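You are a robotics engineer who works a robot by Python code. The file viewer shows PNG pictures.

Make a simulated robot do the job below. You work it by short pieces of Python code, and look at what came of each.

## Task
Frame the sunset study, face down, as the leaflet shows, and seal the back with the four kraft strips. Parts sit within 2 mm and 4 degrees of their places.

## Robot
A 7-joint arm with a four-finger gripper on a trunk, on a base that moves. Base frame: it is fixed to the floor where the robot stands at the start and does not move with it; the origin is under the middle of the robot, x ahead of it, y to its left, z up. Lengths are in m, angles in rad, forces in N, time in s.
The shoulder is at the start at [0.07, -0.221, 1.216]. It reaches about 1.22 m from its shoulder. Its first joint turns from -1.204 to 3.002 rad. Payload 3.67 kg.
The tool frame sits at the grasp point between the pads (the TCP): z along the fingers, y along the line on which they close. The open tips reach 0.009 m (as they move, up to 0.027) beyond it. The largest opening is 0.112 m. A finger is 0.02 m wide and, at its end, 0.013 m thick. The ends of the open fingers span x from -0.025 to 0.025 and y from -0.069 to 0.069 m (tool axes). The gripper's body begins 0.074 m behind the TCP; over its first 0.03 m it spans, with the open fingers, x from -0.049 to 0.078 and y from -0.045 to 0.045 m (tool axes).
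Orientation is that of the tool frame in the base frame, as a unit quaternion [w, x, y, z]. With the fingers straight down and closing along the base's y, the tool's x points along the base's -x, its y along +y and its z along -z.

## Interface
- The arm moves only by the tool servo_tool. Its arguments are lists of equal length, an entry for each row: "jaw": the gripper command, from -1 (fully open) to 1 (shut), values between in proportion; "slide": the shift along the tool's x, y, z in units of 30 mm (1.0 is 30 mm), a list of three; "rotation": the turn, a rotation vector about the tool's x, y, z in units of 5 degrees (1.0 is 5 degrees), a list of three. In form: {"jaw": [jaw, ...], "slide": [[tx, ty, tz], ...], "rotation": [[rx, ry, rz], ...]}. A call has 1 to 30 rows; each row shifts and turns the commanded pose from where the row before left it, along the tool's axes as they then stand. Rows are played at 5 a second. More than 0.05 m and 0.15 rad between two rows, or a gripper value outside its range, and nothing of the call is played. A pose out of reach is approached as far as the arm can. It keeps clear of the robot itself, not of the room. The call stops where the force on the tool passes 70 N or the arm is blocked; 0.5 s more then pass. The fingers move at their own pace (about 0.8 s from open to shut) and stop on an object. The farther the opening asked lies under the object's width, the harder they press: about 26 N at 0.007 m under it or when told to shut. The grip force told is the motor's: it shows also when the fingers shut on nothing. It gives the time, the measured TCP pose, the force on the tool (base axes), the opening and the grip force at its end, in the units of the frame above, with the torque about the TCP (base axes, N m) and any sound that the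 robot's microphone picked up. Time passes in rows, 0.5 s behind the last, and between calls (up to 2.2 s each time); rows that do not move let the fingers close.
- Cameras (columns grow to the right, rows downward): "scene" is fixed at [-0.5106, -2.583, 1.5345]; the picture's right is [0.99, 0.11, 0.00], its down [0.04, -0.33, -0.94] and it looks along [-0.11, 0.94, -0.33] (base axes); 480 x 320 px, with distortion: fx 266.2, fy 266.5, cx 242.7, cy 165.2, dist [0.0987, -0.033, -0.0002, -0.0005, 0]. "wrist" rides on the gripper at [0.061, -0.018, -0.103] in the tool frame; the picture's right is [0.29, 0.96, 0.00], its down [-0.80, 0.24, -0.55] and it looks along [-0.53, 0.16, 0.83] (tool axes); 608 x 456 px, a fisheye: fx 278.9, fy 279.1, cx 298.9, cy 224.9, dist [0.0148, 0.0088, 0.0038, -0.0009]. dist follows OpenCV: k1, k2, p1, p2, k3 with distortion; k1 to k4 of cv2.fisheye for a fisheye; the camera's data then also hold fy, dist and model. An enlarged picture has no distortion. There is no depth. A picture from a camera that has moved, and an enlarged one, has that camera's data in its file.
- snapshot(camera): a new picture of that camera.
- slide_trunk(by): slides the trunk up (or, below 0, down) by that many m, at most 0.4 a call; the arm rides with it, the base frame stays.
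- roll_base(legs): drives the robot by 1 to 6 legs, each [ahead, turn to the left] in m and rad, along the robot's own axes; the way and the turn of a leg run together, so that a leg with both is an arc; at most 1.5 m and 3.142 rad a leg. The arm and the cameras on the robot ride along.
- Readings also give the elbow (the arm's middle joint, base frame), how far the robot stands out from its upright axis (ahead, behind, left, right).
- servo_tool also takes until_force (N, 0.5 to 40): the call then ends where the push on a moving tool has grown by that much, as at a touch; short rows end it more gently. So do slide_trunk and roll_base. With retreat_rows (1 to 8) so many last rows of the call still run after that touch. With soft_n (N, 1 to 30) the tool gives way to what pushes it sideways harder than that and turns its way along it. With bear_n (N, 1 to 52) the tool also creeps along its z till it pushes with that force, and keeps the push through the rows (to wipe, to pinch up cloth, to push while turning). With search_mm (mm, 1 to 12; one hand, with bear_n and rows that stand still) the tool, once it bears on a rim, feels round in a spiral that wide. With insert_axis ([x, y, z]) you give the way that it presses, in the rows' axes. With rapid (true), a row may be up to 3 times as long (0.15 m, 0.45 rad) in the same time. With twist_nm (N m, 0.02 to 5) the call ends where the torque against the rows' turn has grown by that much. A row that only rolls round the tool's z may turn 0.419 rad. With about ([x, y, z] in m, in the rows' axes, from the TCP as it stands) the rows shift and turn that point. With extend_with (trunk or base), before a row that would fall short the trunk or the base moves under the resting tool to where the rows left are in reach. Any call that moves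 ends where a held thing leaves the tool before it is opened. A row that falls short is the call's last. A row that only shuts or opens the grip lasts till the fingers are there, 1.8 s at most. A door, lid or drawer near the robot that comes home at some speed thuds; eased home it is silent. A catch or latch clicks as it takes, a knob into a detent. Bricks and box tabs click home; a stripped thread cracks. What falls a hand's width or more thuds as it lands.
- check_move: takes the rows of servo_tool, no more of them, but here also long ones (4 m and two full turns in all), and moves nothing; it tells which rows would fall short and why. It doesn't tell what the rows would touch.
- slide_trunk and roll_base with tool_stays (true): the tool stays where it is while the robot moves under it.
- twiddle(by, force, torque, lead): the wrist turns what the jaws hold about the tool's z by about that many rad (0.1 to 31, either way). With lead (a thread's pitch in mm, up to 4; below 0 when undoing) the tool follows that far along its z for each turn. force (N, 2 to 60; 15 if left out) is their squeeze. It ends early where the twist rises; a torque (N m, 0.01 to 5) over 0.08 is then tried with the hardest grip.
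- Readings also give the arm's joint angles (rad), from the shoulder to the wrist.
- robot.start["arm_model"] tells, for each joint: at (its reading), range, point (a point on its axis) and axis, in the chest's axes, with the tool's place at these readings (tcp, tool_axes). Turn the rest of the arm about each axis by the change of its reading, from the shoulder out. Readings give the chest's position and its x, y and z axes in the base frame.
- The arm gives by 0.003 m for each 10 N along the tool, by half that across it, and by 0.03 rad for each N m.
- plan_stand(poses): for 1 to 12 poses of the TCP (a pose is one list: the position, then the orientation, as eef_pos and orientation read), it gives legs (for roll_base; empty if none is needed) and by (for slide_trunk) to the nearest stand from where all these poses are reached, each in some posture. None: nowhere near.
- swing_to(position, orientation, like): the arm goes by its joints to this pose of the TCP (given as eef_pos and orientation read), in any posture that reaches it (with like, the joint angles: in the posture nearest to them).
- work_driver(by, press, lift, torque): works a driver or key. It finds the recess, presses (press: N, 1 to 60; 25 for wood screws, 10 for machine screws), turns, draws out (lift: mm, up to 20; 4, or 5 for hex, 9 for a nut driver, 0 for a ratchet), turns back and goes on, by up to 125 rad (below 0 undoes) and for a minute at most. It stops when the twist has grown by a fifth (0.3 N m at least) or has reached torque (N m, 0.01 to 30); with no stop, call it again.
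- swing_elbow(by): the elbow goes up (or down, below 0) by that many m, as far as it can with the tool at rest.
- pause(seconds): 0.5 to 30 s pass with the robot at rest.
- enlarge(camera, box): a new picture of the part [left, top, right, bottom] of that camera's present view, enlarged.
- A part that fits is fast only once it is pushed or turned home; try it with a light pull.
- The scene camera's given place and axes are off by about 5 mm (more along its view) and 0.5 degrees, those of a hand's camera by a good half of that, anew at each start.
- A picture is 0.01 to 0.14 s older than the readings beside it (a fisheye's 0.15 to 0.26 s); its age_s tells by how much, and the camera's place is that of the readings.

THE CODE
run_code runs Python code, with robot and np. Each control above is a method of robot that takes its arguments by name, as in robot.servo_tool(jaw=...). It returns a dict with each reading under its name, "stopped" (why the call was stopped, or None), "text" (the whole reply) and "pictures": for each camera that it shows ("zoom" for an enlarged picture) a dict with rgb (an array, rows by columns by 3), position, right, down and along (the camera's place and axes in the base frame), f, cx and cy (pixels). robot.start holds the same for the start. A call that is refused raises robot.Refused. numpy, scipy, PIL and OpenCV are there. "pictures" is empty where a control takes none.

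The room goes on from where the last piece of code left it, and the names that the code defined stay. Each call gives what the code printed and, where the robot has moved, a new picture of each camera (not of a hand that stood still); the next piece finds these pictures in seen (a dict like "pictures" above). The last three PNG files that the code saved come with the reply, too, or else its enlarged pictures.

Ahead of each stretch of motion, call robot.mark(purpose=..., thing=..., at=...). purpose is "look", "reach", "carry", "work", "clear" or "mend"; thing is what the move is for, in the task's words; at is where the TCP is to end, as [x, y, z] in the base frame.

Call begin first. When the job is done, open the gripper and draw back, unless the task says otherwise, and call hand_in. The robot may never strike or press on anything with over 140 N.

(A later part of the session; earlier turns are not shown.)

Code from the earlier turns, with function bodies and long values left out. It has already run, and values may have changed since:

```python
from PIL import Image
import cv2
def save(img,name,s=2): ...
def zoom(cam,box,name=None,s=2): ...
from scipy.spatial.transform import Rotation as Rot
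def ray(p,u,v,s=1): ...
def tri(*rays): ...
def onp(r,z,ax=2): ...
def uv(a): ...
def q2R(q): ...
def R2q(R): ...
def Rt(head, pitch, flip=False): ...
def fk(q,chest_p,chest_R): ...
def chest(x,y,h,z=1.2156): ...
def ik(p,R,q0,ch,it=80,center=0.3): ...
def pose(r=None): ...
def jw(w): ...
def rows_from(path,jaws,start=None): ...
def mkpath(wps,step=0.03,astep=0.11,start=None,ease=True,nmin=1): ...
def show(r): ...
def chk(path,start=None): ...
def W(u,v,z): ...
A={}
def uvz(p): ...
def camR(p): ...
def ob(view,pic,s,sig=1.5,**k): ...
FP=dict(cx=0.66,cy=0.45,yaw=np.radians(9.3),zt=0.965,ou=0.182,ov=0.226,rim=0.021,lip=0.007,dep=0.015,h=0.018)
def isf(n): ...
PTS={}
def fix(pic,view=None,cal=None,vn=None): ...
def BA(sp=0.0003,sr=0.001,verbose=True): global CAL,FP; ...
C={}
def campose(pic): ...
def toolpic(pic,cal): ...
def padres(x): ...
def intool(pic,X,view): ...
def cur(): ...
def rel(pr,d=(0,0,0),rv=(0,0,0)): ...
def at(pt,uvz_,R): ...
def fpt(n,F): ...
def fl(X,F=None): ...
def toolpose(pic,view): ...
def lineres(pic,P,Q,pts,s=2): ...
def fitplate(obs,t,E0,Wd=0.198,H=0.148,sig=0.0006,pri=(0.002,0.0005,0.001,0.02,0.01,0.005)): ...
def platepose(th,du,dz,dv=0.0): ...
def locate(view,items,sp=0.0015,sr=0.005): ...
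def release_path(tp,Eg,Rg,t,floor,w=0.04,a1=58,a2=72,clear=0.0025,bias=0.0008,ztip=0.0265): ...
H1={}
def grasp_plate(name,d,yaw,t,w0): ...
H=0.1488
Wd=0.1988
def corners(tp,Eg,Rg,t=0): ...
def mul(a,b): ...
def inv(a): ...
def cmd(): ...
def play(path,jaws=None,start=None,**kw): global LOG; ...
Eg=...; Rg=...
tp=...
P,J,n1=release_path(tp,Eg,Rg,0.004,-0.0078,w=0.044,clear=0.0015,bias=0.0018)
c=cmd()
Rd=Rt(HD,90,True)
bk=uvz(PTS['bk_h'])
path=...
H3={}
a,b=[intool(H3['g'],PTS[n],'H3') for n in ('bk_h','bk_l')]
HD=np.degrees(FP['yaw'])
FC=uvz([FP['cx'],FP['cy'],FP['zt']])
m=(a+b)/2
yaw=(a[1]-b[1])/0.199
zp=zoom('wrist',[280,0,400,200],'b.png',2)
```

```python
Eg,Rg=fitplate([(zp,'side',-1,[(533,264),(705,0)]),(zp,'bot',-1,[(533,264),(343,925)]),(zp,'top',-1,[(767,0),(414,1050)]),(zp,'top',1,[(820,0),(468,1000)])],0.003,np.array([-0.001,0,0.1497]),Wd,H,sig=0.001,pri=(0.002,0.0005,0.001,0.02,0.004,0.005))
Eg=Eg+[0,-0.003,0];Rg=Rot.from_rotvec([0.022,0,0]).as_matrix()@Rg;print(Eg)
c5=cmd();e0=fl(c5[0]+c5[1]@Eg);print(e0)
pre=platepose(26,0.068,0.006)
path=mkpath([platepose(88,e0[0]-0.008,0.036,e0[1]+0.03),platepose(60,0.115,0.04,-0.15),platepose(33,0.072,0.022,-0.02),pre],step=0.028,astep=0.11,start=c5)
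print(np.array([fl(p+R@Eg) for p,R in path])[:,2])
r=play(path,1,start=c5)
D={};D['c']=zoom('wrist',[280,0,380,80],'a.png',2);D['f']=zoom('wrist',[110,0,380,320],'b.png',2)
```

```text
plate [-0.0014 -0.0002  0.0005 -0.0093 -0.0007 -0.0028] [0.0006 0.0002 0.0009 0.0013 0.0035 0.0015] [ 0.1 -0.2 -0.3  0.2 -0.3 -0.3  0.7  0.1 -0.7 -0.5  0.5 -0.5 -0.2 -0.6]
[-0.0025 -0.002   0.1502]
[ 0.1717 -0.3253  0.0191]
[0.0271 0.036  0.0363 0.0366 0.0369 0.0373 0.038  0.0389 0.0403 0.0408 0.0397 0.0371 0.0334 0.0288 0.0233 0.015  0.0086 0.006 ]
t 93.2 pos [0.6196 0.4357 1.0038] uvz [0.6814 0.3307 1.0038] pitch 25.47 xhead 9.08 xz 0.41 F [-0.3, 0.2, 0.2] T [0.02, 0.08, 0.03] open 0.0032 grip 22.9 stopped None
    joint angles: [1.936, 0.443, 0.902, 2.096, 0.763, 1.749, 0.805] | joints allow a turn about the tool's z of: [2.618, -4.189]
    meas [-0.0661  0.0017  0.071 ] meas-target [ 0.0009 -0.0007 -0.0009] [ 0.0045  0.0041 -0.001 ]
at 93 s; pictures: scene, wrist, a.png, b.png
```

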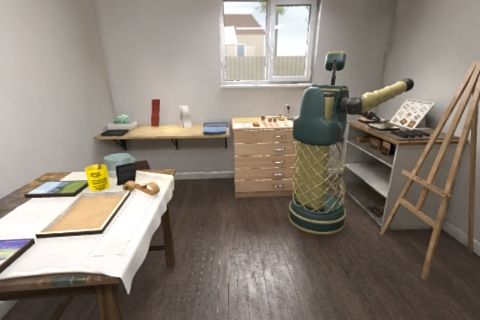

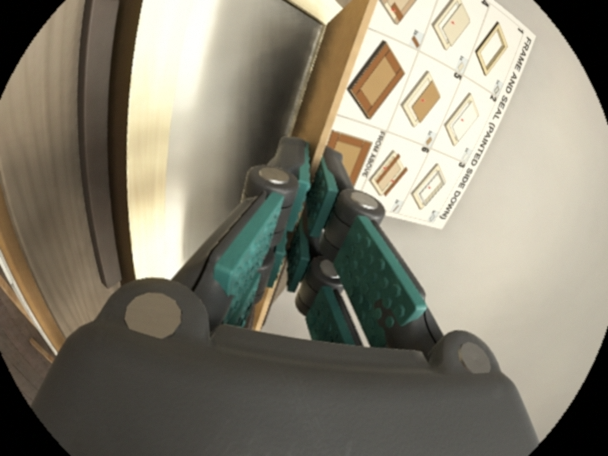

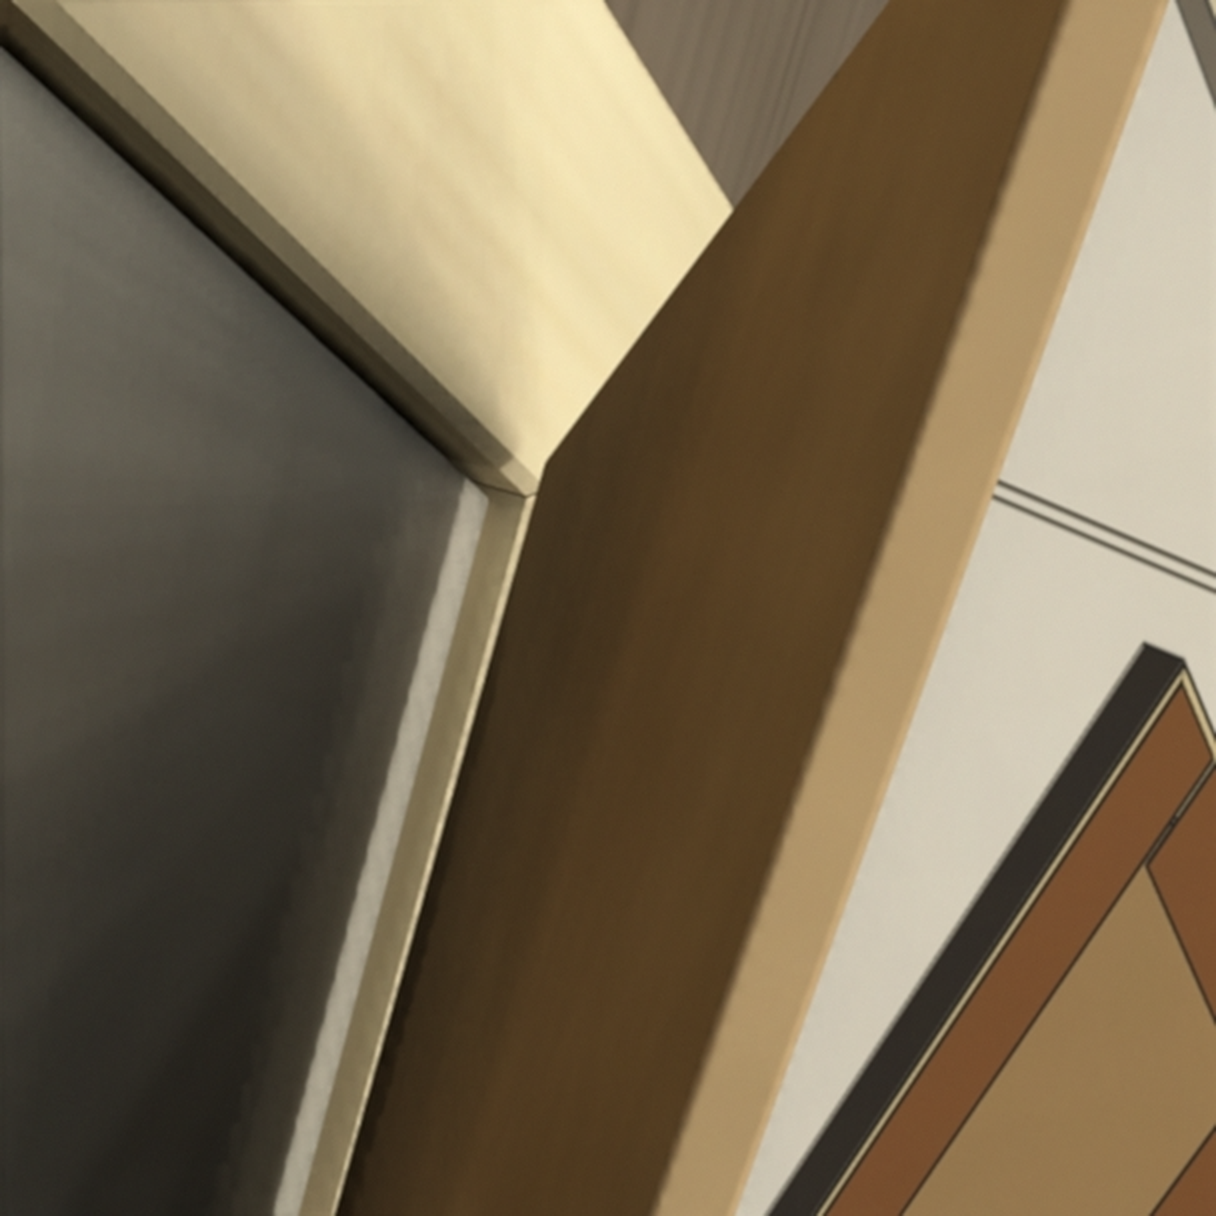

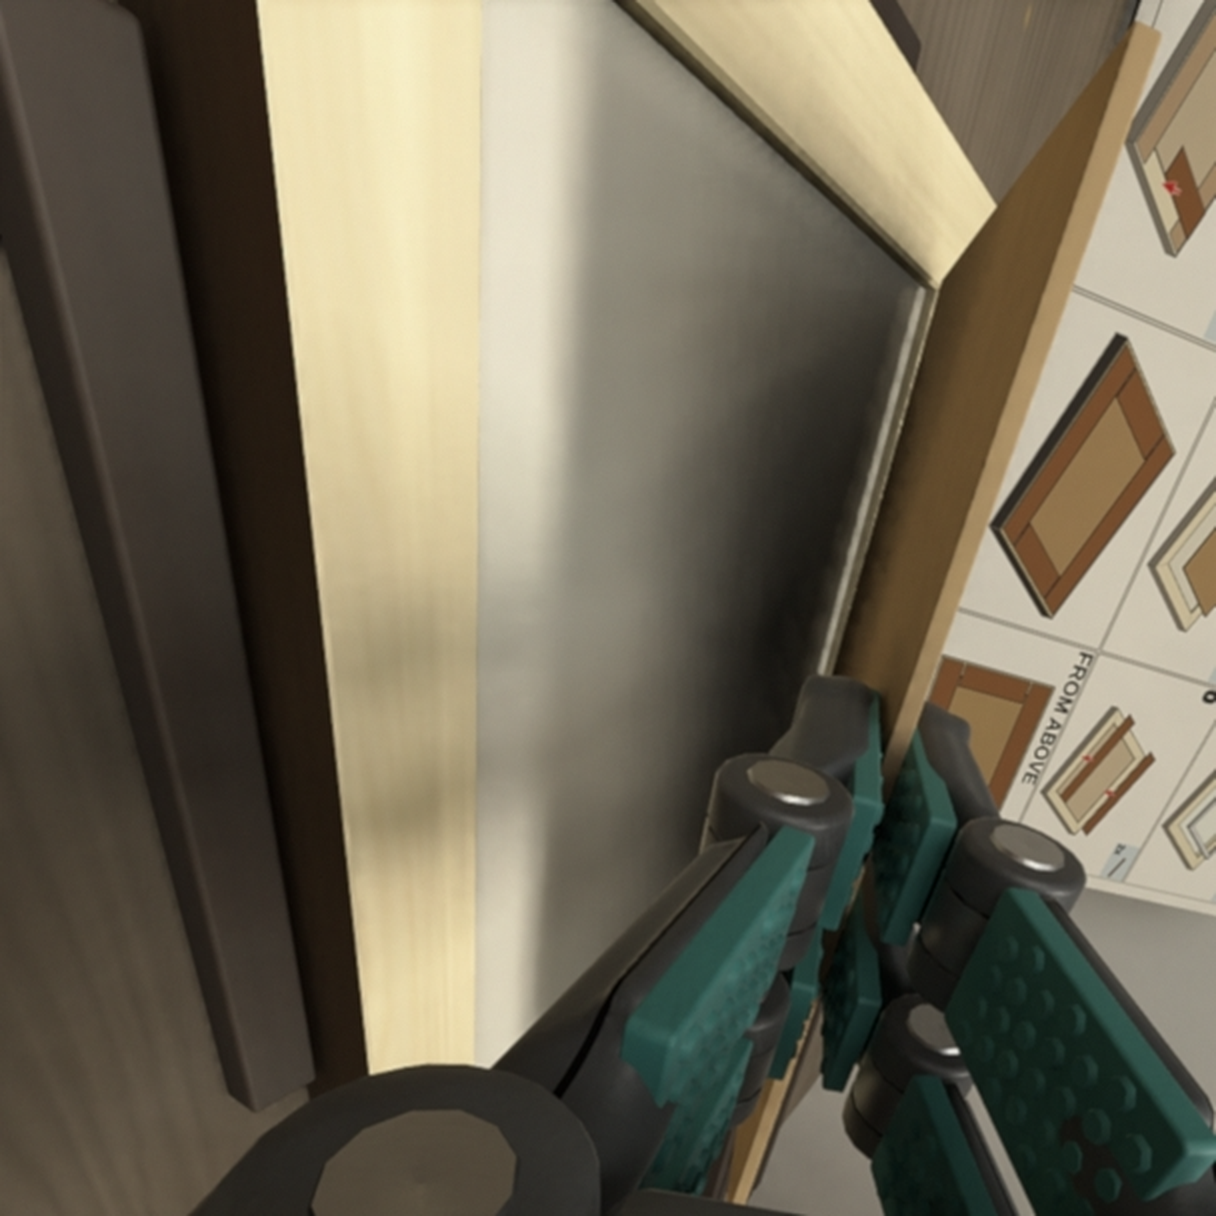

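```python
tp=locate('E5',[(D['c'],dict(w_fh=(526,497),w_nh__w_fh=[(8,0)],w_fl__w_fh=[(330,1215)],o_nh__o_fh=[(604,0),(733,211)])),(D['f'],dict(o_nl__o_nh=[(256,0),(369,1072)],w_nl__w_nh=[(483,0),(475,1062)],o_nh__o_fh=[(869,0)],w_nh__w_fh=[(628,0)]))],sp=0.002)
Eg,Rg=fitplate([(D['c'],'side',-1,[(544,466),(891,0)]),(D['f'],'side',-1,[(1137,22)]),(D['f'],'side',1,[(1161,32)]),(D['c'],'bot',-1,[(544,466),(338,1215)]),(D['c'],'top',-1,[(1066,0),(653,1215)]),(D['c'],'top',1,[(1171,0),(740,1215)]),(D['f'],'top',-1,[(1137,22),(732,1202)]),(D['f'],'top',1,[(1161,32),(746,1204)])],0.003,np.array([-0.001,0,0.1497]),Wd,H,sig=0.001,pri=(0.002,0.0005,0.001,0.02,0.004,0.005))
corners(tp,Eg,Rg,0.003);print(Eg,fl(tp[0]+tp[1]@Eg))
```

```text
locate [-0.   0.3 -0.2 -0.1 -0.   0.3 -0.1 -0.4  0.7  0.2 -0.3  1.1 -0.1 -0.3 -1.4 -0.4 -0.1  0.2] 
 true-meas [-0.0023  0.0017  0.0003] [ 0.0002 -0.0006 -0.0019]
plate [-0.0011  0.0001  0.0015  0.0168 -0.0009 -0.0012] [0.0004 0.0002 0.0009 0.0013 0.0032 0.0009] [ 0.5 -0.3 -2.6  2.2  0.5 -0.8 -0.5 -0.9  0.5 -0.5 -1.7  0.9  3.3 -0.3 -0.5  0.2  1.5  0.8 -0.2 -0.2]
  corner 1 0 [0.0668 0.1006 0.0035]
  corner -1 0 [ 0.0661 -0.0981  0.0024]
  corner 1 1 [-0.0664  0.1008  0.0698]
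  corner -1 1 [-0.0672 -0.098   0.0686]
[-0.0022 -0.0022  0.1512] [0.0671 0.0012 0.0043]
at 93 s; pictures: none, as the robot has not moved
```

```python
Eg=Eg-[0,0,0.001]
path=[platepose(*a) for a in [(26,0.0668,0.0035),(25.3,0.0678,0.0015),(24.5,0.069,-0.0005),(23.7,0.0705,-0.0016),(23,0.072,-0.002),(22.5,0.0735,-0.002)]]
r=play(path,1,start=tp,until_force=2.5)
D={};D['c']=zoom('wrist',[280,0,380,80],'a.png',2);D['f']=zoom('wrist',[110,0,380,320],'b.png',2);zoom('scene',[365,108,410,138],'c.png',2.5);
```

```text
t 95.3 pos [0.6227 0.4352 0.9874] uvz [0.6844 0.3297 0.9874] pitch 21.46 xhead 9.20 xz -0.18 F [-1.0, 0.6, -0.3] T [0.04, 0.01, -0.04] open 0.0032 grip 23.1 stopped stopped in row 6: the force on the tool changed by as much as was asked; the commanded pose now lies on the row's line, as far along as the tool got
    joint angles: [1.904, 0.417, 0.866, 2.086, 0.696, 1.794, 0.834] | joints allow a turn about the tool's z of: [2.443, -3.84] | stopped in row 6: the force on the tool changed by as much as was asked; the commanded pose now lies on the row's line, as far along as the tool got
    meas [-0.0643  0.0013  0.0554] meas-target [ 0.001  -0.0007  0.0003] [-0.0031 -0.0014 -0.0024]
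at 95 s; pictures: scene, wrist, a.png, b.png, c.png
```

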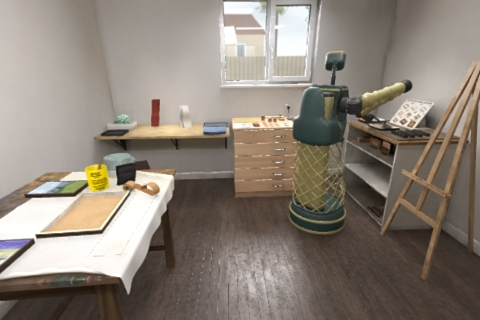

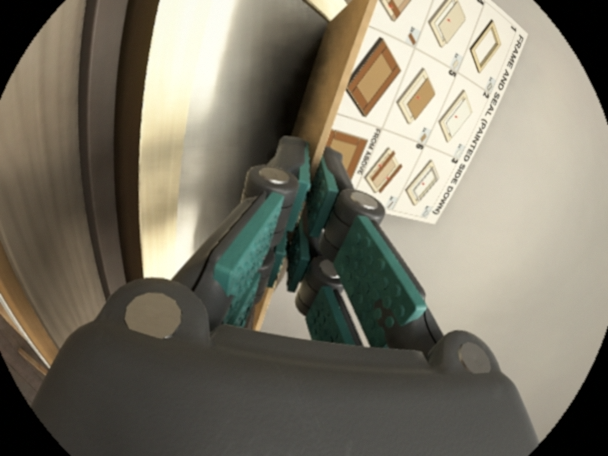

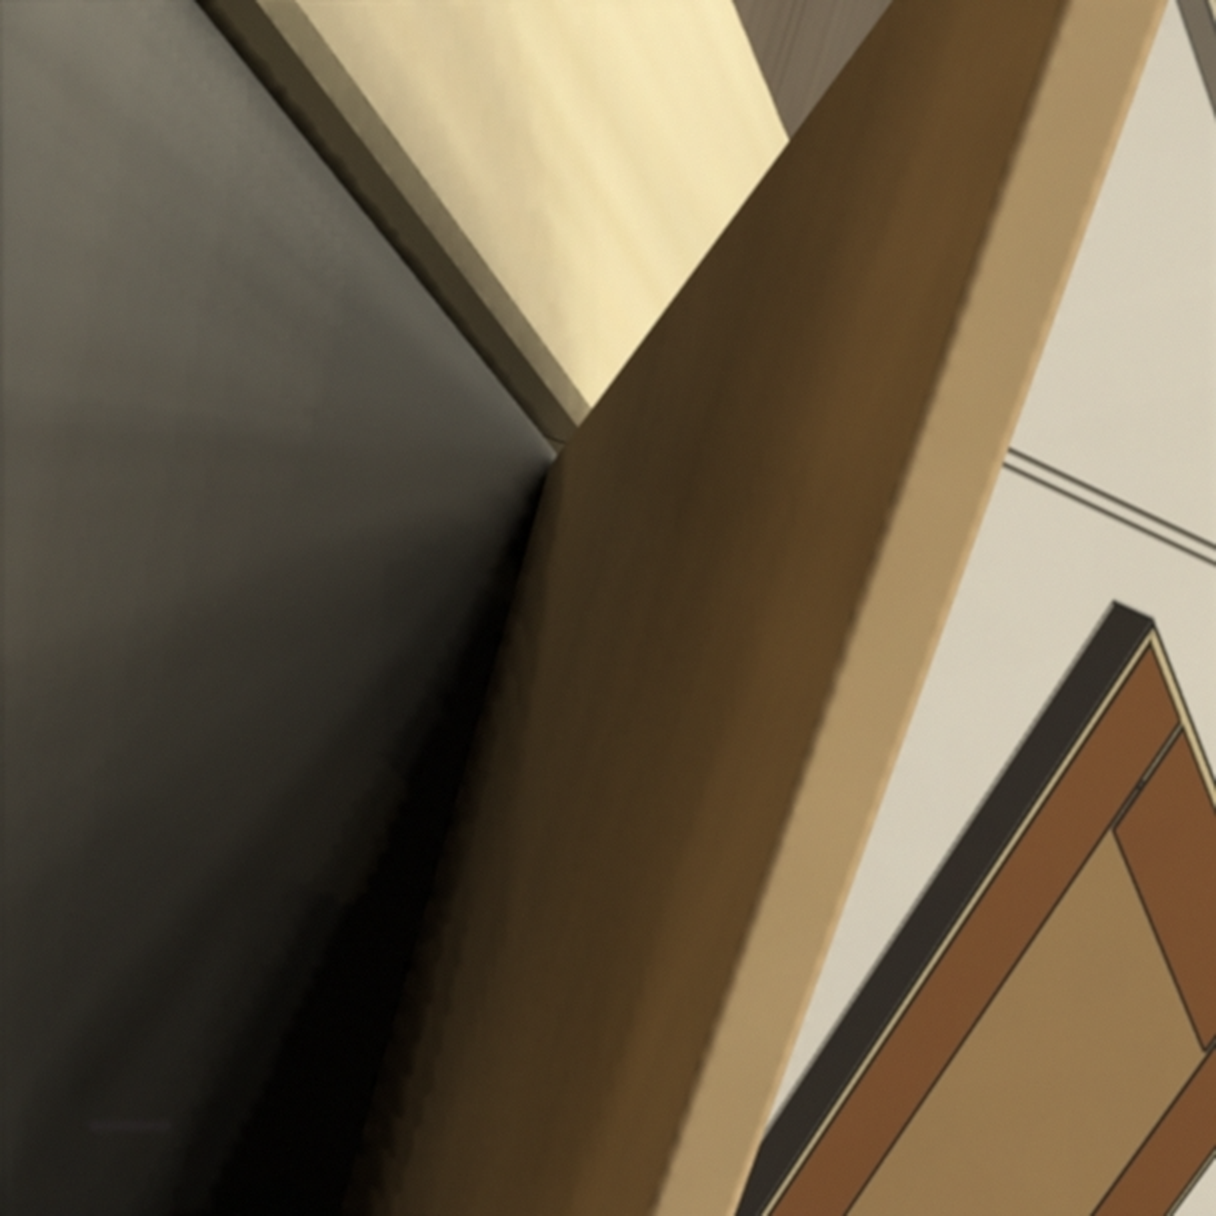

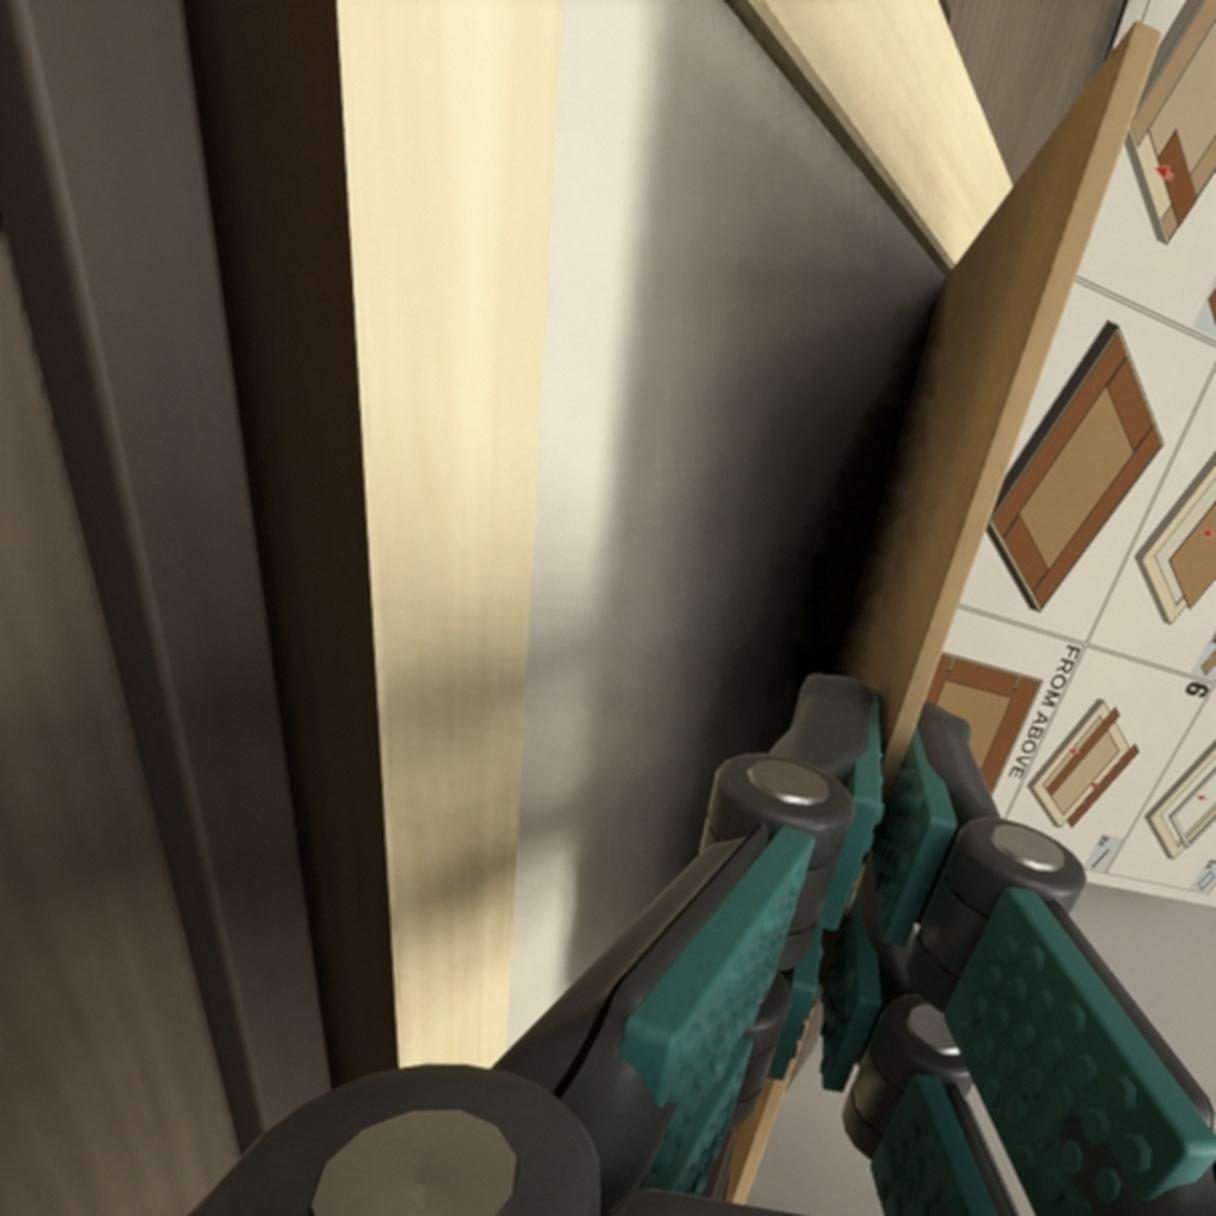

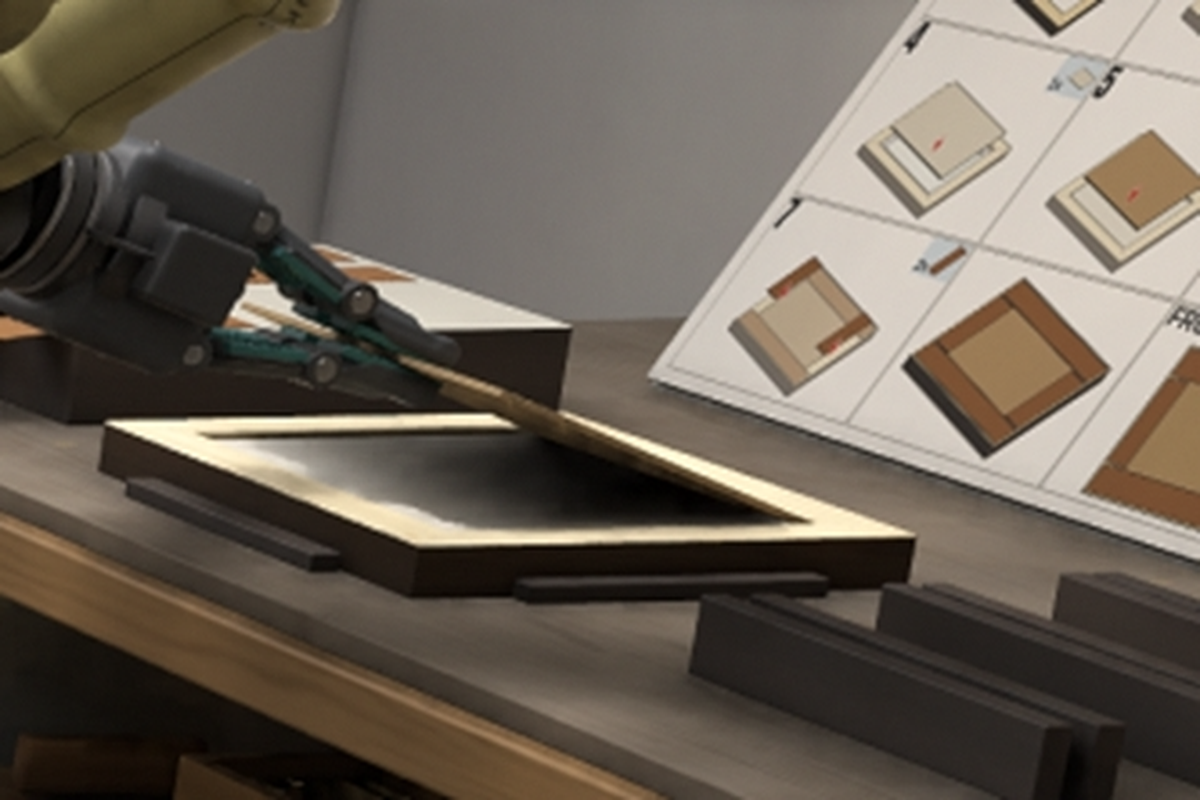

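```python
tp=locate('E6',[(D['c'],dict(w_nh__w_fh=[(253,0),(578,428)],o_nh__o_fh=[(731,0),(790,141)],w_fh__r_fh=[(552,439),(565,442)])),(D['f'],dict(o_nl__o_nh=[(336,0),(400,1066)],w_nl__w_nh=[(565,0),(509,1040)],o_nh__o_fh=[(939,0)],w_nh__w_fh=[(745,0)]))],sp=0.002)
corners(tp,Eg,Rg,0.003)
e=fl(tp[0]+tp[1]@Eg);print(e)
P,J,n1=release_path(tp,Eg,Rg,0.003,-0.0035,w=0.044,clear=0.0015,bias=0.0005+max(0,e[0]-0.0744)+0.0005)
assert abs(e[0]-0.0744)<0.0015 and abs(e[1])<0.001 and abs(e[2]+0.002)<0.0017
r=play(P[1:],J[1:],start=tp)
K={};K['f']=zoom('wrist',[200,0,530,320],'b.png',2);zoom('scene',[365,108,410,138],'c.png',2);
```

```text
locate [-0.1 -0.   0.5  0.3  0.3  0.4 -0.4 -0.6  1.   0.6 -0.1  0.2 -0.7 -0.2 -0.1  0.1  0.2  0.2] 
 true-meas [-0.0003  0.0001 -0.0013] [ 0.0005 -0.0011  0.0005]
  corner 1 0 [ 0.074   0.0983 -0.0043]
  corner -1 0 [ 0.0736 -0.1005 -0.0038]
  corner 1 1 [-0.0636  0.0988  0.0523]
  corner -1 1 [-0.064  -0.1     0.0528]
[ 0.0744 -0.0011 -0.0026]
th0,th1 [22.0103 12.8843] s0 0.025105864272803317 shift [0.0008 0.0006 0.    ]
Traceback (most recent call last):
  File "code57", line 5, in <module>
    assert abs(e[0]-0.0744)<0.0015 and abs(e[1])<0.001 and abs(e[2]+0.002)<0.0017
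           ^^^^^^^^^^^^^^^^^^^^^^^^^^^^^^^^^^^^^^^^^^^^^^^^^^^^^^^^^^^^^^^^^^^^^^
AssertionError
at 95 s; pictures: none, as the robot has not moved
```

```python
r=play(P[1:],J[1:],start=tp)
K={};K['f']=zoom('wrist',[200,0,530,320],'b.png',2);zoom('scene',[365,108,410,138],'c.png',2);
```

```text
t 99.8 pos [0.6184 0.4372 0.9718] uvz [0.6805 0.3324 0.9718] pitch 71.69 xhead 9.47 xz 0.12 F [1.2, 0.2, 0.2] T [0.0, -0.03, -0.04] open 0.0445 grip 0.1 stopped None
    joint angles: [1.864, 0.658, 1.133, 1.932, 1.389, 1.351, 0.351] | joints allow a turn about the tool's z of: [2.618, -3.316]
    meas [-0.0683  0.0003  0.0392] meas-target [ 0.0006 -0.0018  0.0007] [ 0.0018 -0.004   0.0031]
at 100 s; pictures: scene, wrist, b.png, c.png
```

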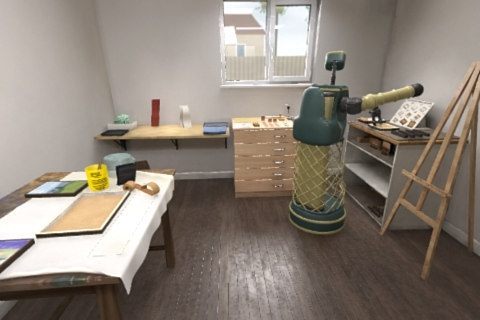

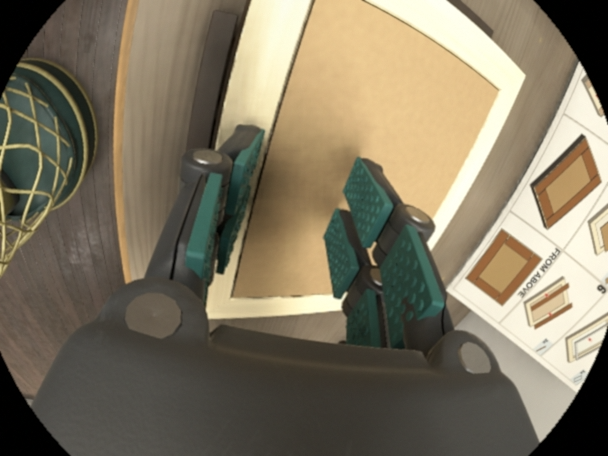

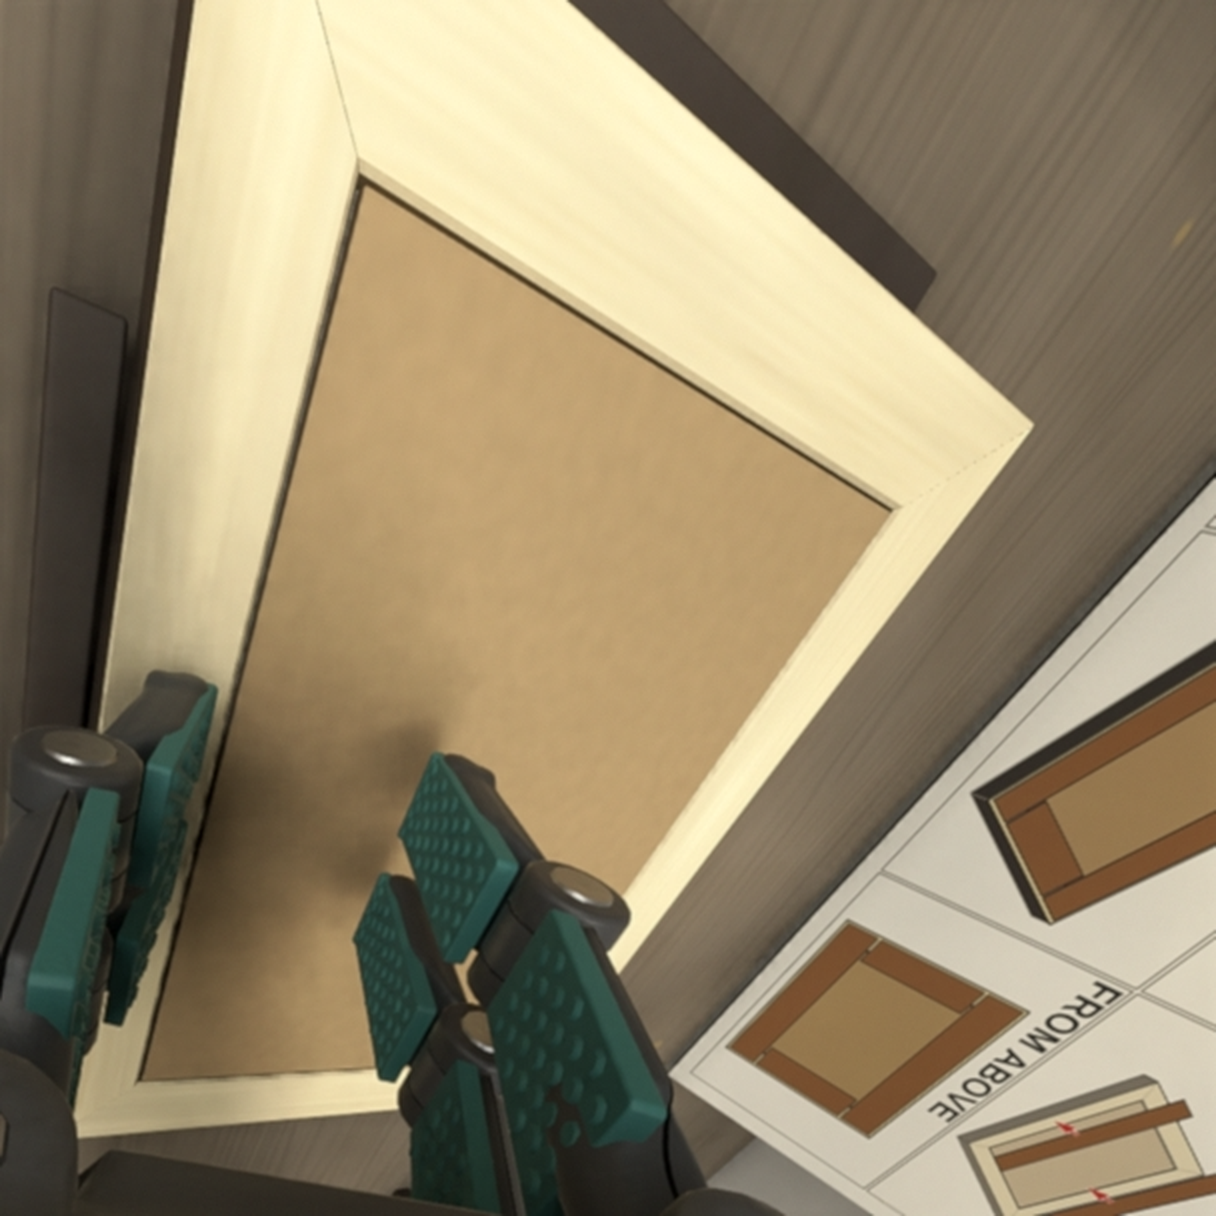

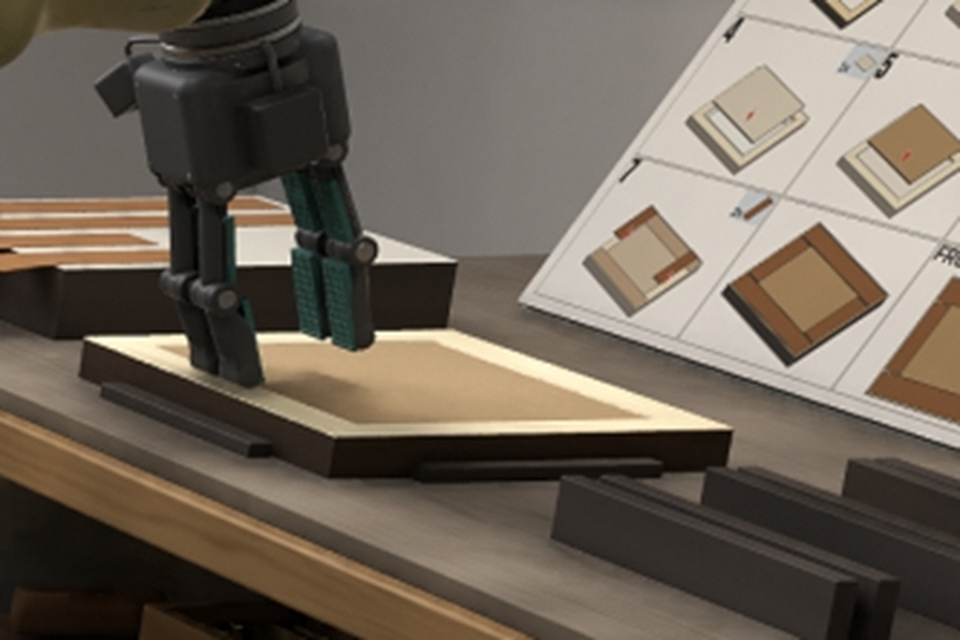

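```python
src=np.float32([[269,422],[901,424],[892,924],[263,919]]);dst=np.float32([[-125,100],[125,100],[125,-100],[-125,-100]])
Hm=cv2.getPerspectiveTransform(src,dst)
im=np.array(Image.fromarray(A['l9']['rgb'][::-1,::-1]).resize((1216,1216),Image.LANCZOS))
M=np.array([[4,0,540],[0,-4,440],[0,0,1.]])@Hm;o=cv2.warpPerspective(im,M,(1080,880),flags=cv2.INTER_CUBIC);save(o,'a.png',1)
from scipy.signal import find_peaks
g=o.astype(float)[:,:,0]
def mins(pr,off,sg):
    i,_=find_peaks(-pr,prominence=8);i=i[(i>0)&(i<len(pr)-1)];d=0.5*(pr[i-1]-pr[i+1])/(pr[i-1]-2*pr[i]+pr[i+1]);return (sg*(i+d-off)/4).round(1)
print('row long',mins(g[100:150].mean(0),540,1));print('row short',mins(g[400:480].mean(0),540,1));print('col mid',mins(g[:,500:580].mean(1),440,-1));print('col short',mins(g[:,70:120].mean(1),440,-1))
ps=fix(A['strips'],'A');zs=PTS['blk_nl'][2];print(uvz(PTS['blk_nl']),FC)
for n,(a,b,dz) in dict(s1a=(310,424,-.002),s1b=(451,429,-.002),s2a=(512,431,-.002),s2b=(651,436,-.002),s3a=(715,439,-.002),s3b=(853,444,-.002),s4a=(912,446,-.002),s4b=(1047,451,-.002),s1c=(148,823,0),s1d=(248,824,0),s3c=(265,1059,0),s3d=(340,1060,0),s4c=(372,1060,0),s4d=(447,1061,0),blkfl=(24,1067,0),blkfh=(455,1072,0),blknh=(950,579,0)).items():print(n,uvz(onp(ray(ps,a,b,2),zs+dz)))
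zoom('scene',[354,112,390,130],'c.png',2.5);
```

```text
row long [-125.3 -121.2  120.3  124.3]
row short [-125.3 -121.2  -85.8   85.1  120.3  124.4]
col mid [100.1  95.9  60.9 -60.2 -95.7 -99.7]
col short [100.2  96.2  61.1  56.9 -56.4 -60.6 -95.7 -99.7]
[0.6827 0.5502 0.9508] [0.7478 0.3299 0.9322]
s1a [0.6525 0.5585 0.9488]
s1b [0.6526 0.5948 0.9488]
s2a [0.6526 0.6106 0.9488]
s2b [0.6527 0.6469 0.9488]
s3a [0.6529 0.6639 0.9488]
s3b [0.6531 0.7006 0.9488]
s4a [0.6531 0.7163 0.9488]
s4b [0.6532 0.7527 0.9488]
s1c [0.7675 0.5597 0.9508]
s1d [0.7671 0.5955 0.9508]
s3c [0.8947 0.6632 0.9508]
s3d [0.8948 0.6994 0.9508]
s4c [0.8946 0.7148 0.9508]
s4d [0.8947 0.7512 0.9508]
blkfl [0.9025 0.5504 0.9508]
blkfh [0.9028 0.7604 0.9508]
blknh [0.6827 0.7588 0.9508]
at 100 s; pictures: a.png, c.png
```

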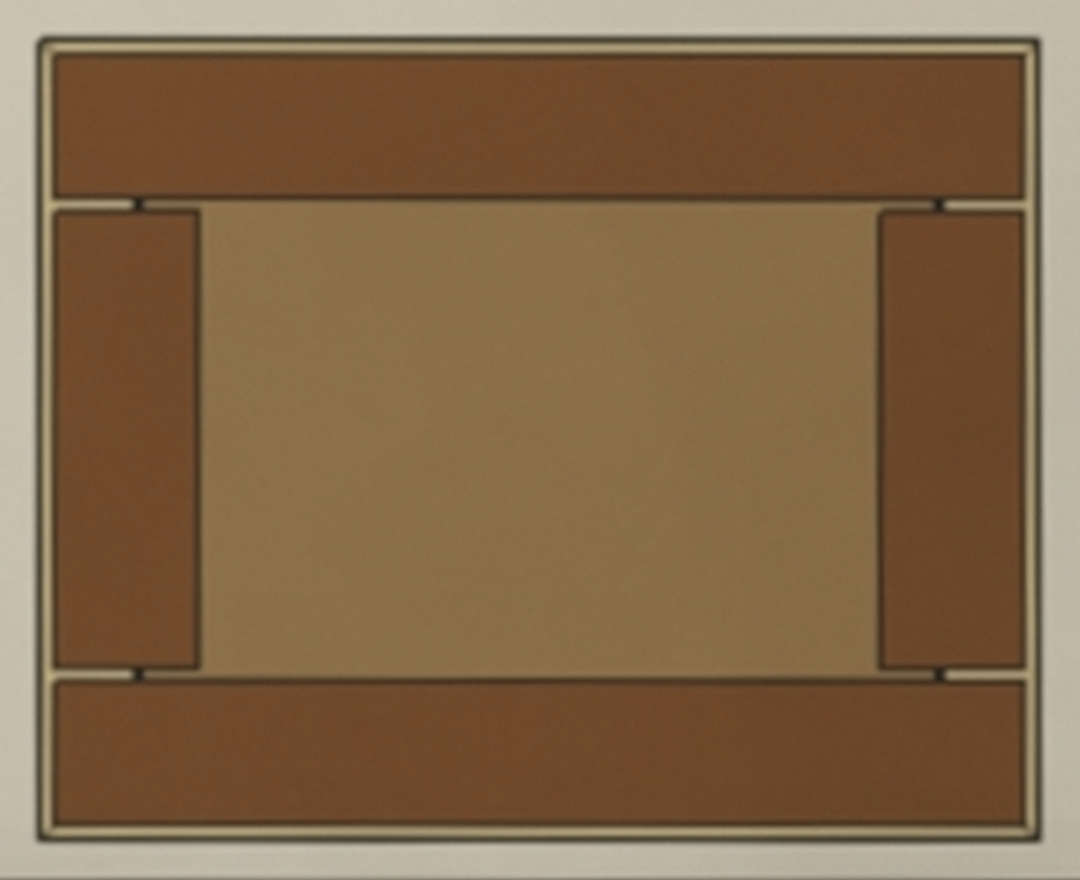

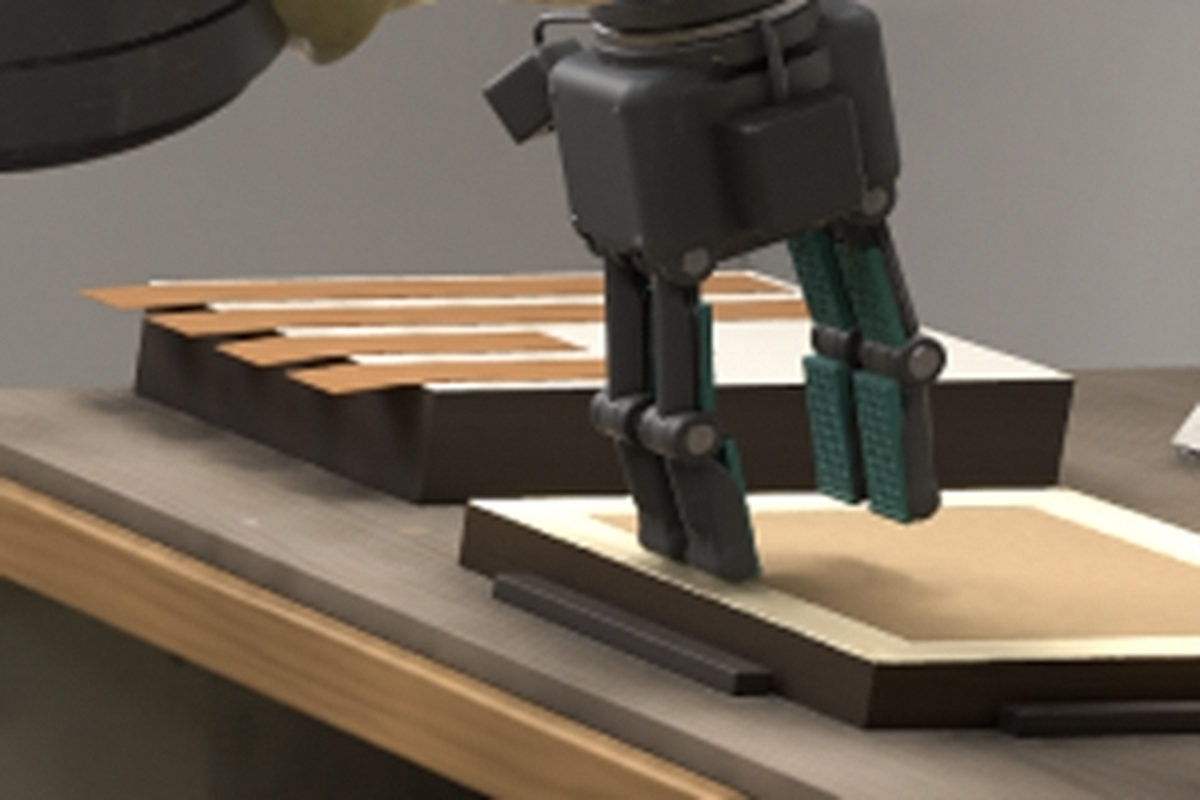

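```python
TIP=np.array([0,0,0.0265])
c=cmd()
SV={'s1':0.577,'s2':0.629,'s3':0.681,'s4':0.733}
g=at(TIP,(0.678,SV['s3'],0.951),Rt(HD,10,True))
robot.mark(purpose='reach',thing='long kraft strip',at=[float(a) for a in g[0]])
path=mkpath([at(TIP,(0.675,0.36,0.97),Rt(HD,66,True)),at(TIP,(0.632,0.55,0.98),Rt(HD,36,True)),at(TIP,(0.632,SV['s3'],0.958),Rt(HD,18,True))],step=0.032,astep=0.11,start=c)
t=chk(path+[g],c)
if 'every row' in t:
    r=play(path,np.linspace(jw(0.044),jw(0.024),len(path)),start=c)
    T1={};T1['g']=zoom('wrist',[200,0,400,300],'a.png',2);zoom('scene',[350,110,390,136],'c.png',2.5)
```

```text
15 rows: every row is in reach
t 103.1 pos [0.4895 0.7699 0.9662] uvz [0.6066 0.6815 0.9662] pitch 18.06 xhead 9.12 xz -0.00 F [0.4, 0.1, -0.1] T [0.02, -0.02, 0.04] open 0.0253 grip 0.1 stopped None
    joint angles: [1.752, -0.243, 0.892, 1.216, 0.927, 1.649, 0.649] | joints allow a turn about the tool's z of: [3.316, -2.269]
    meas [-0.1415  0.3505  0.0337] meas-target [-0.0005 -0.0006 -0.0002] [-0.0018  0.0043 -0.0029]
at 103 s; pictures: scene, wrist, a.png, c.png
```

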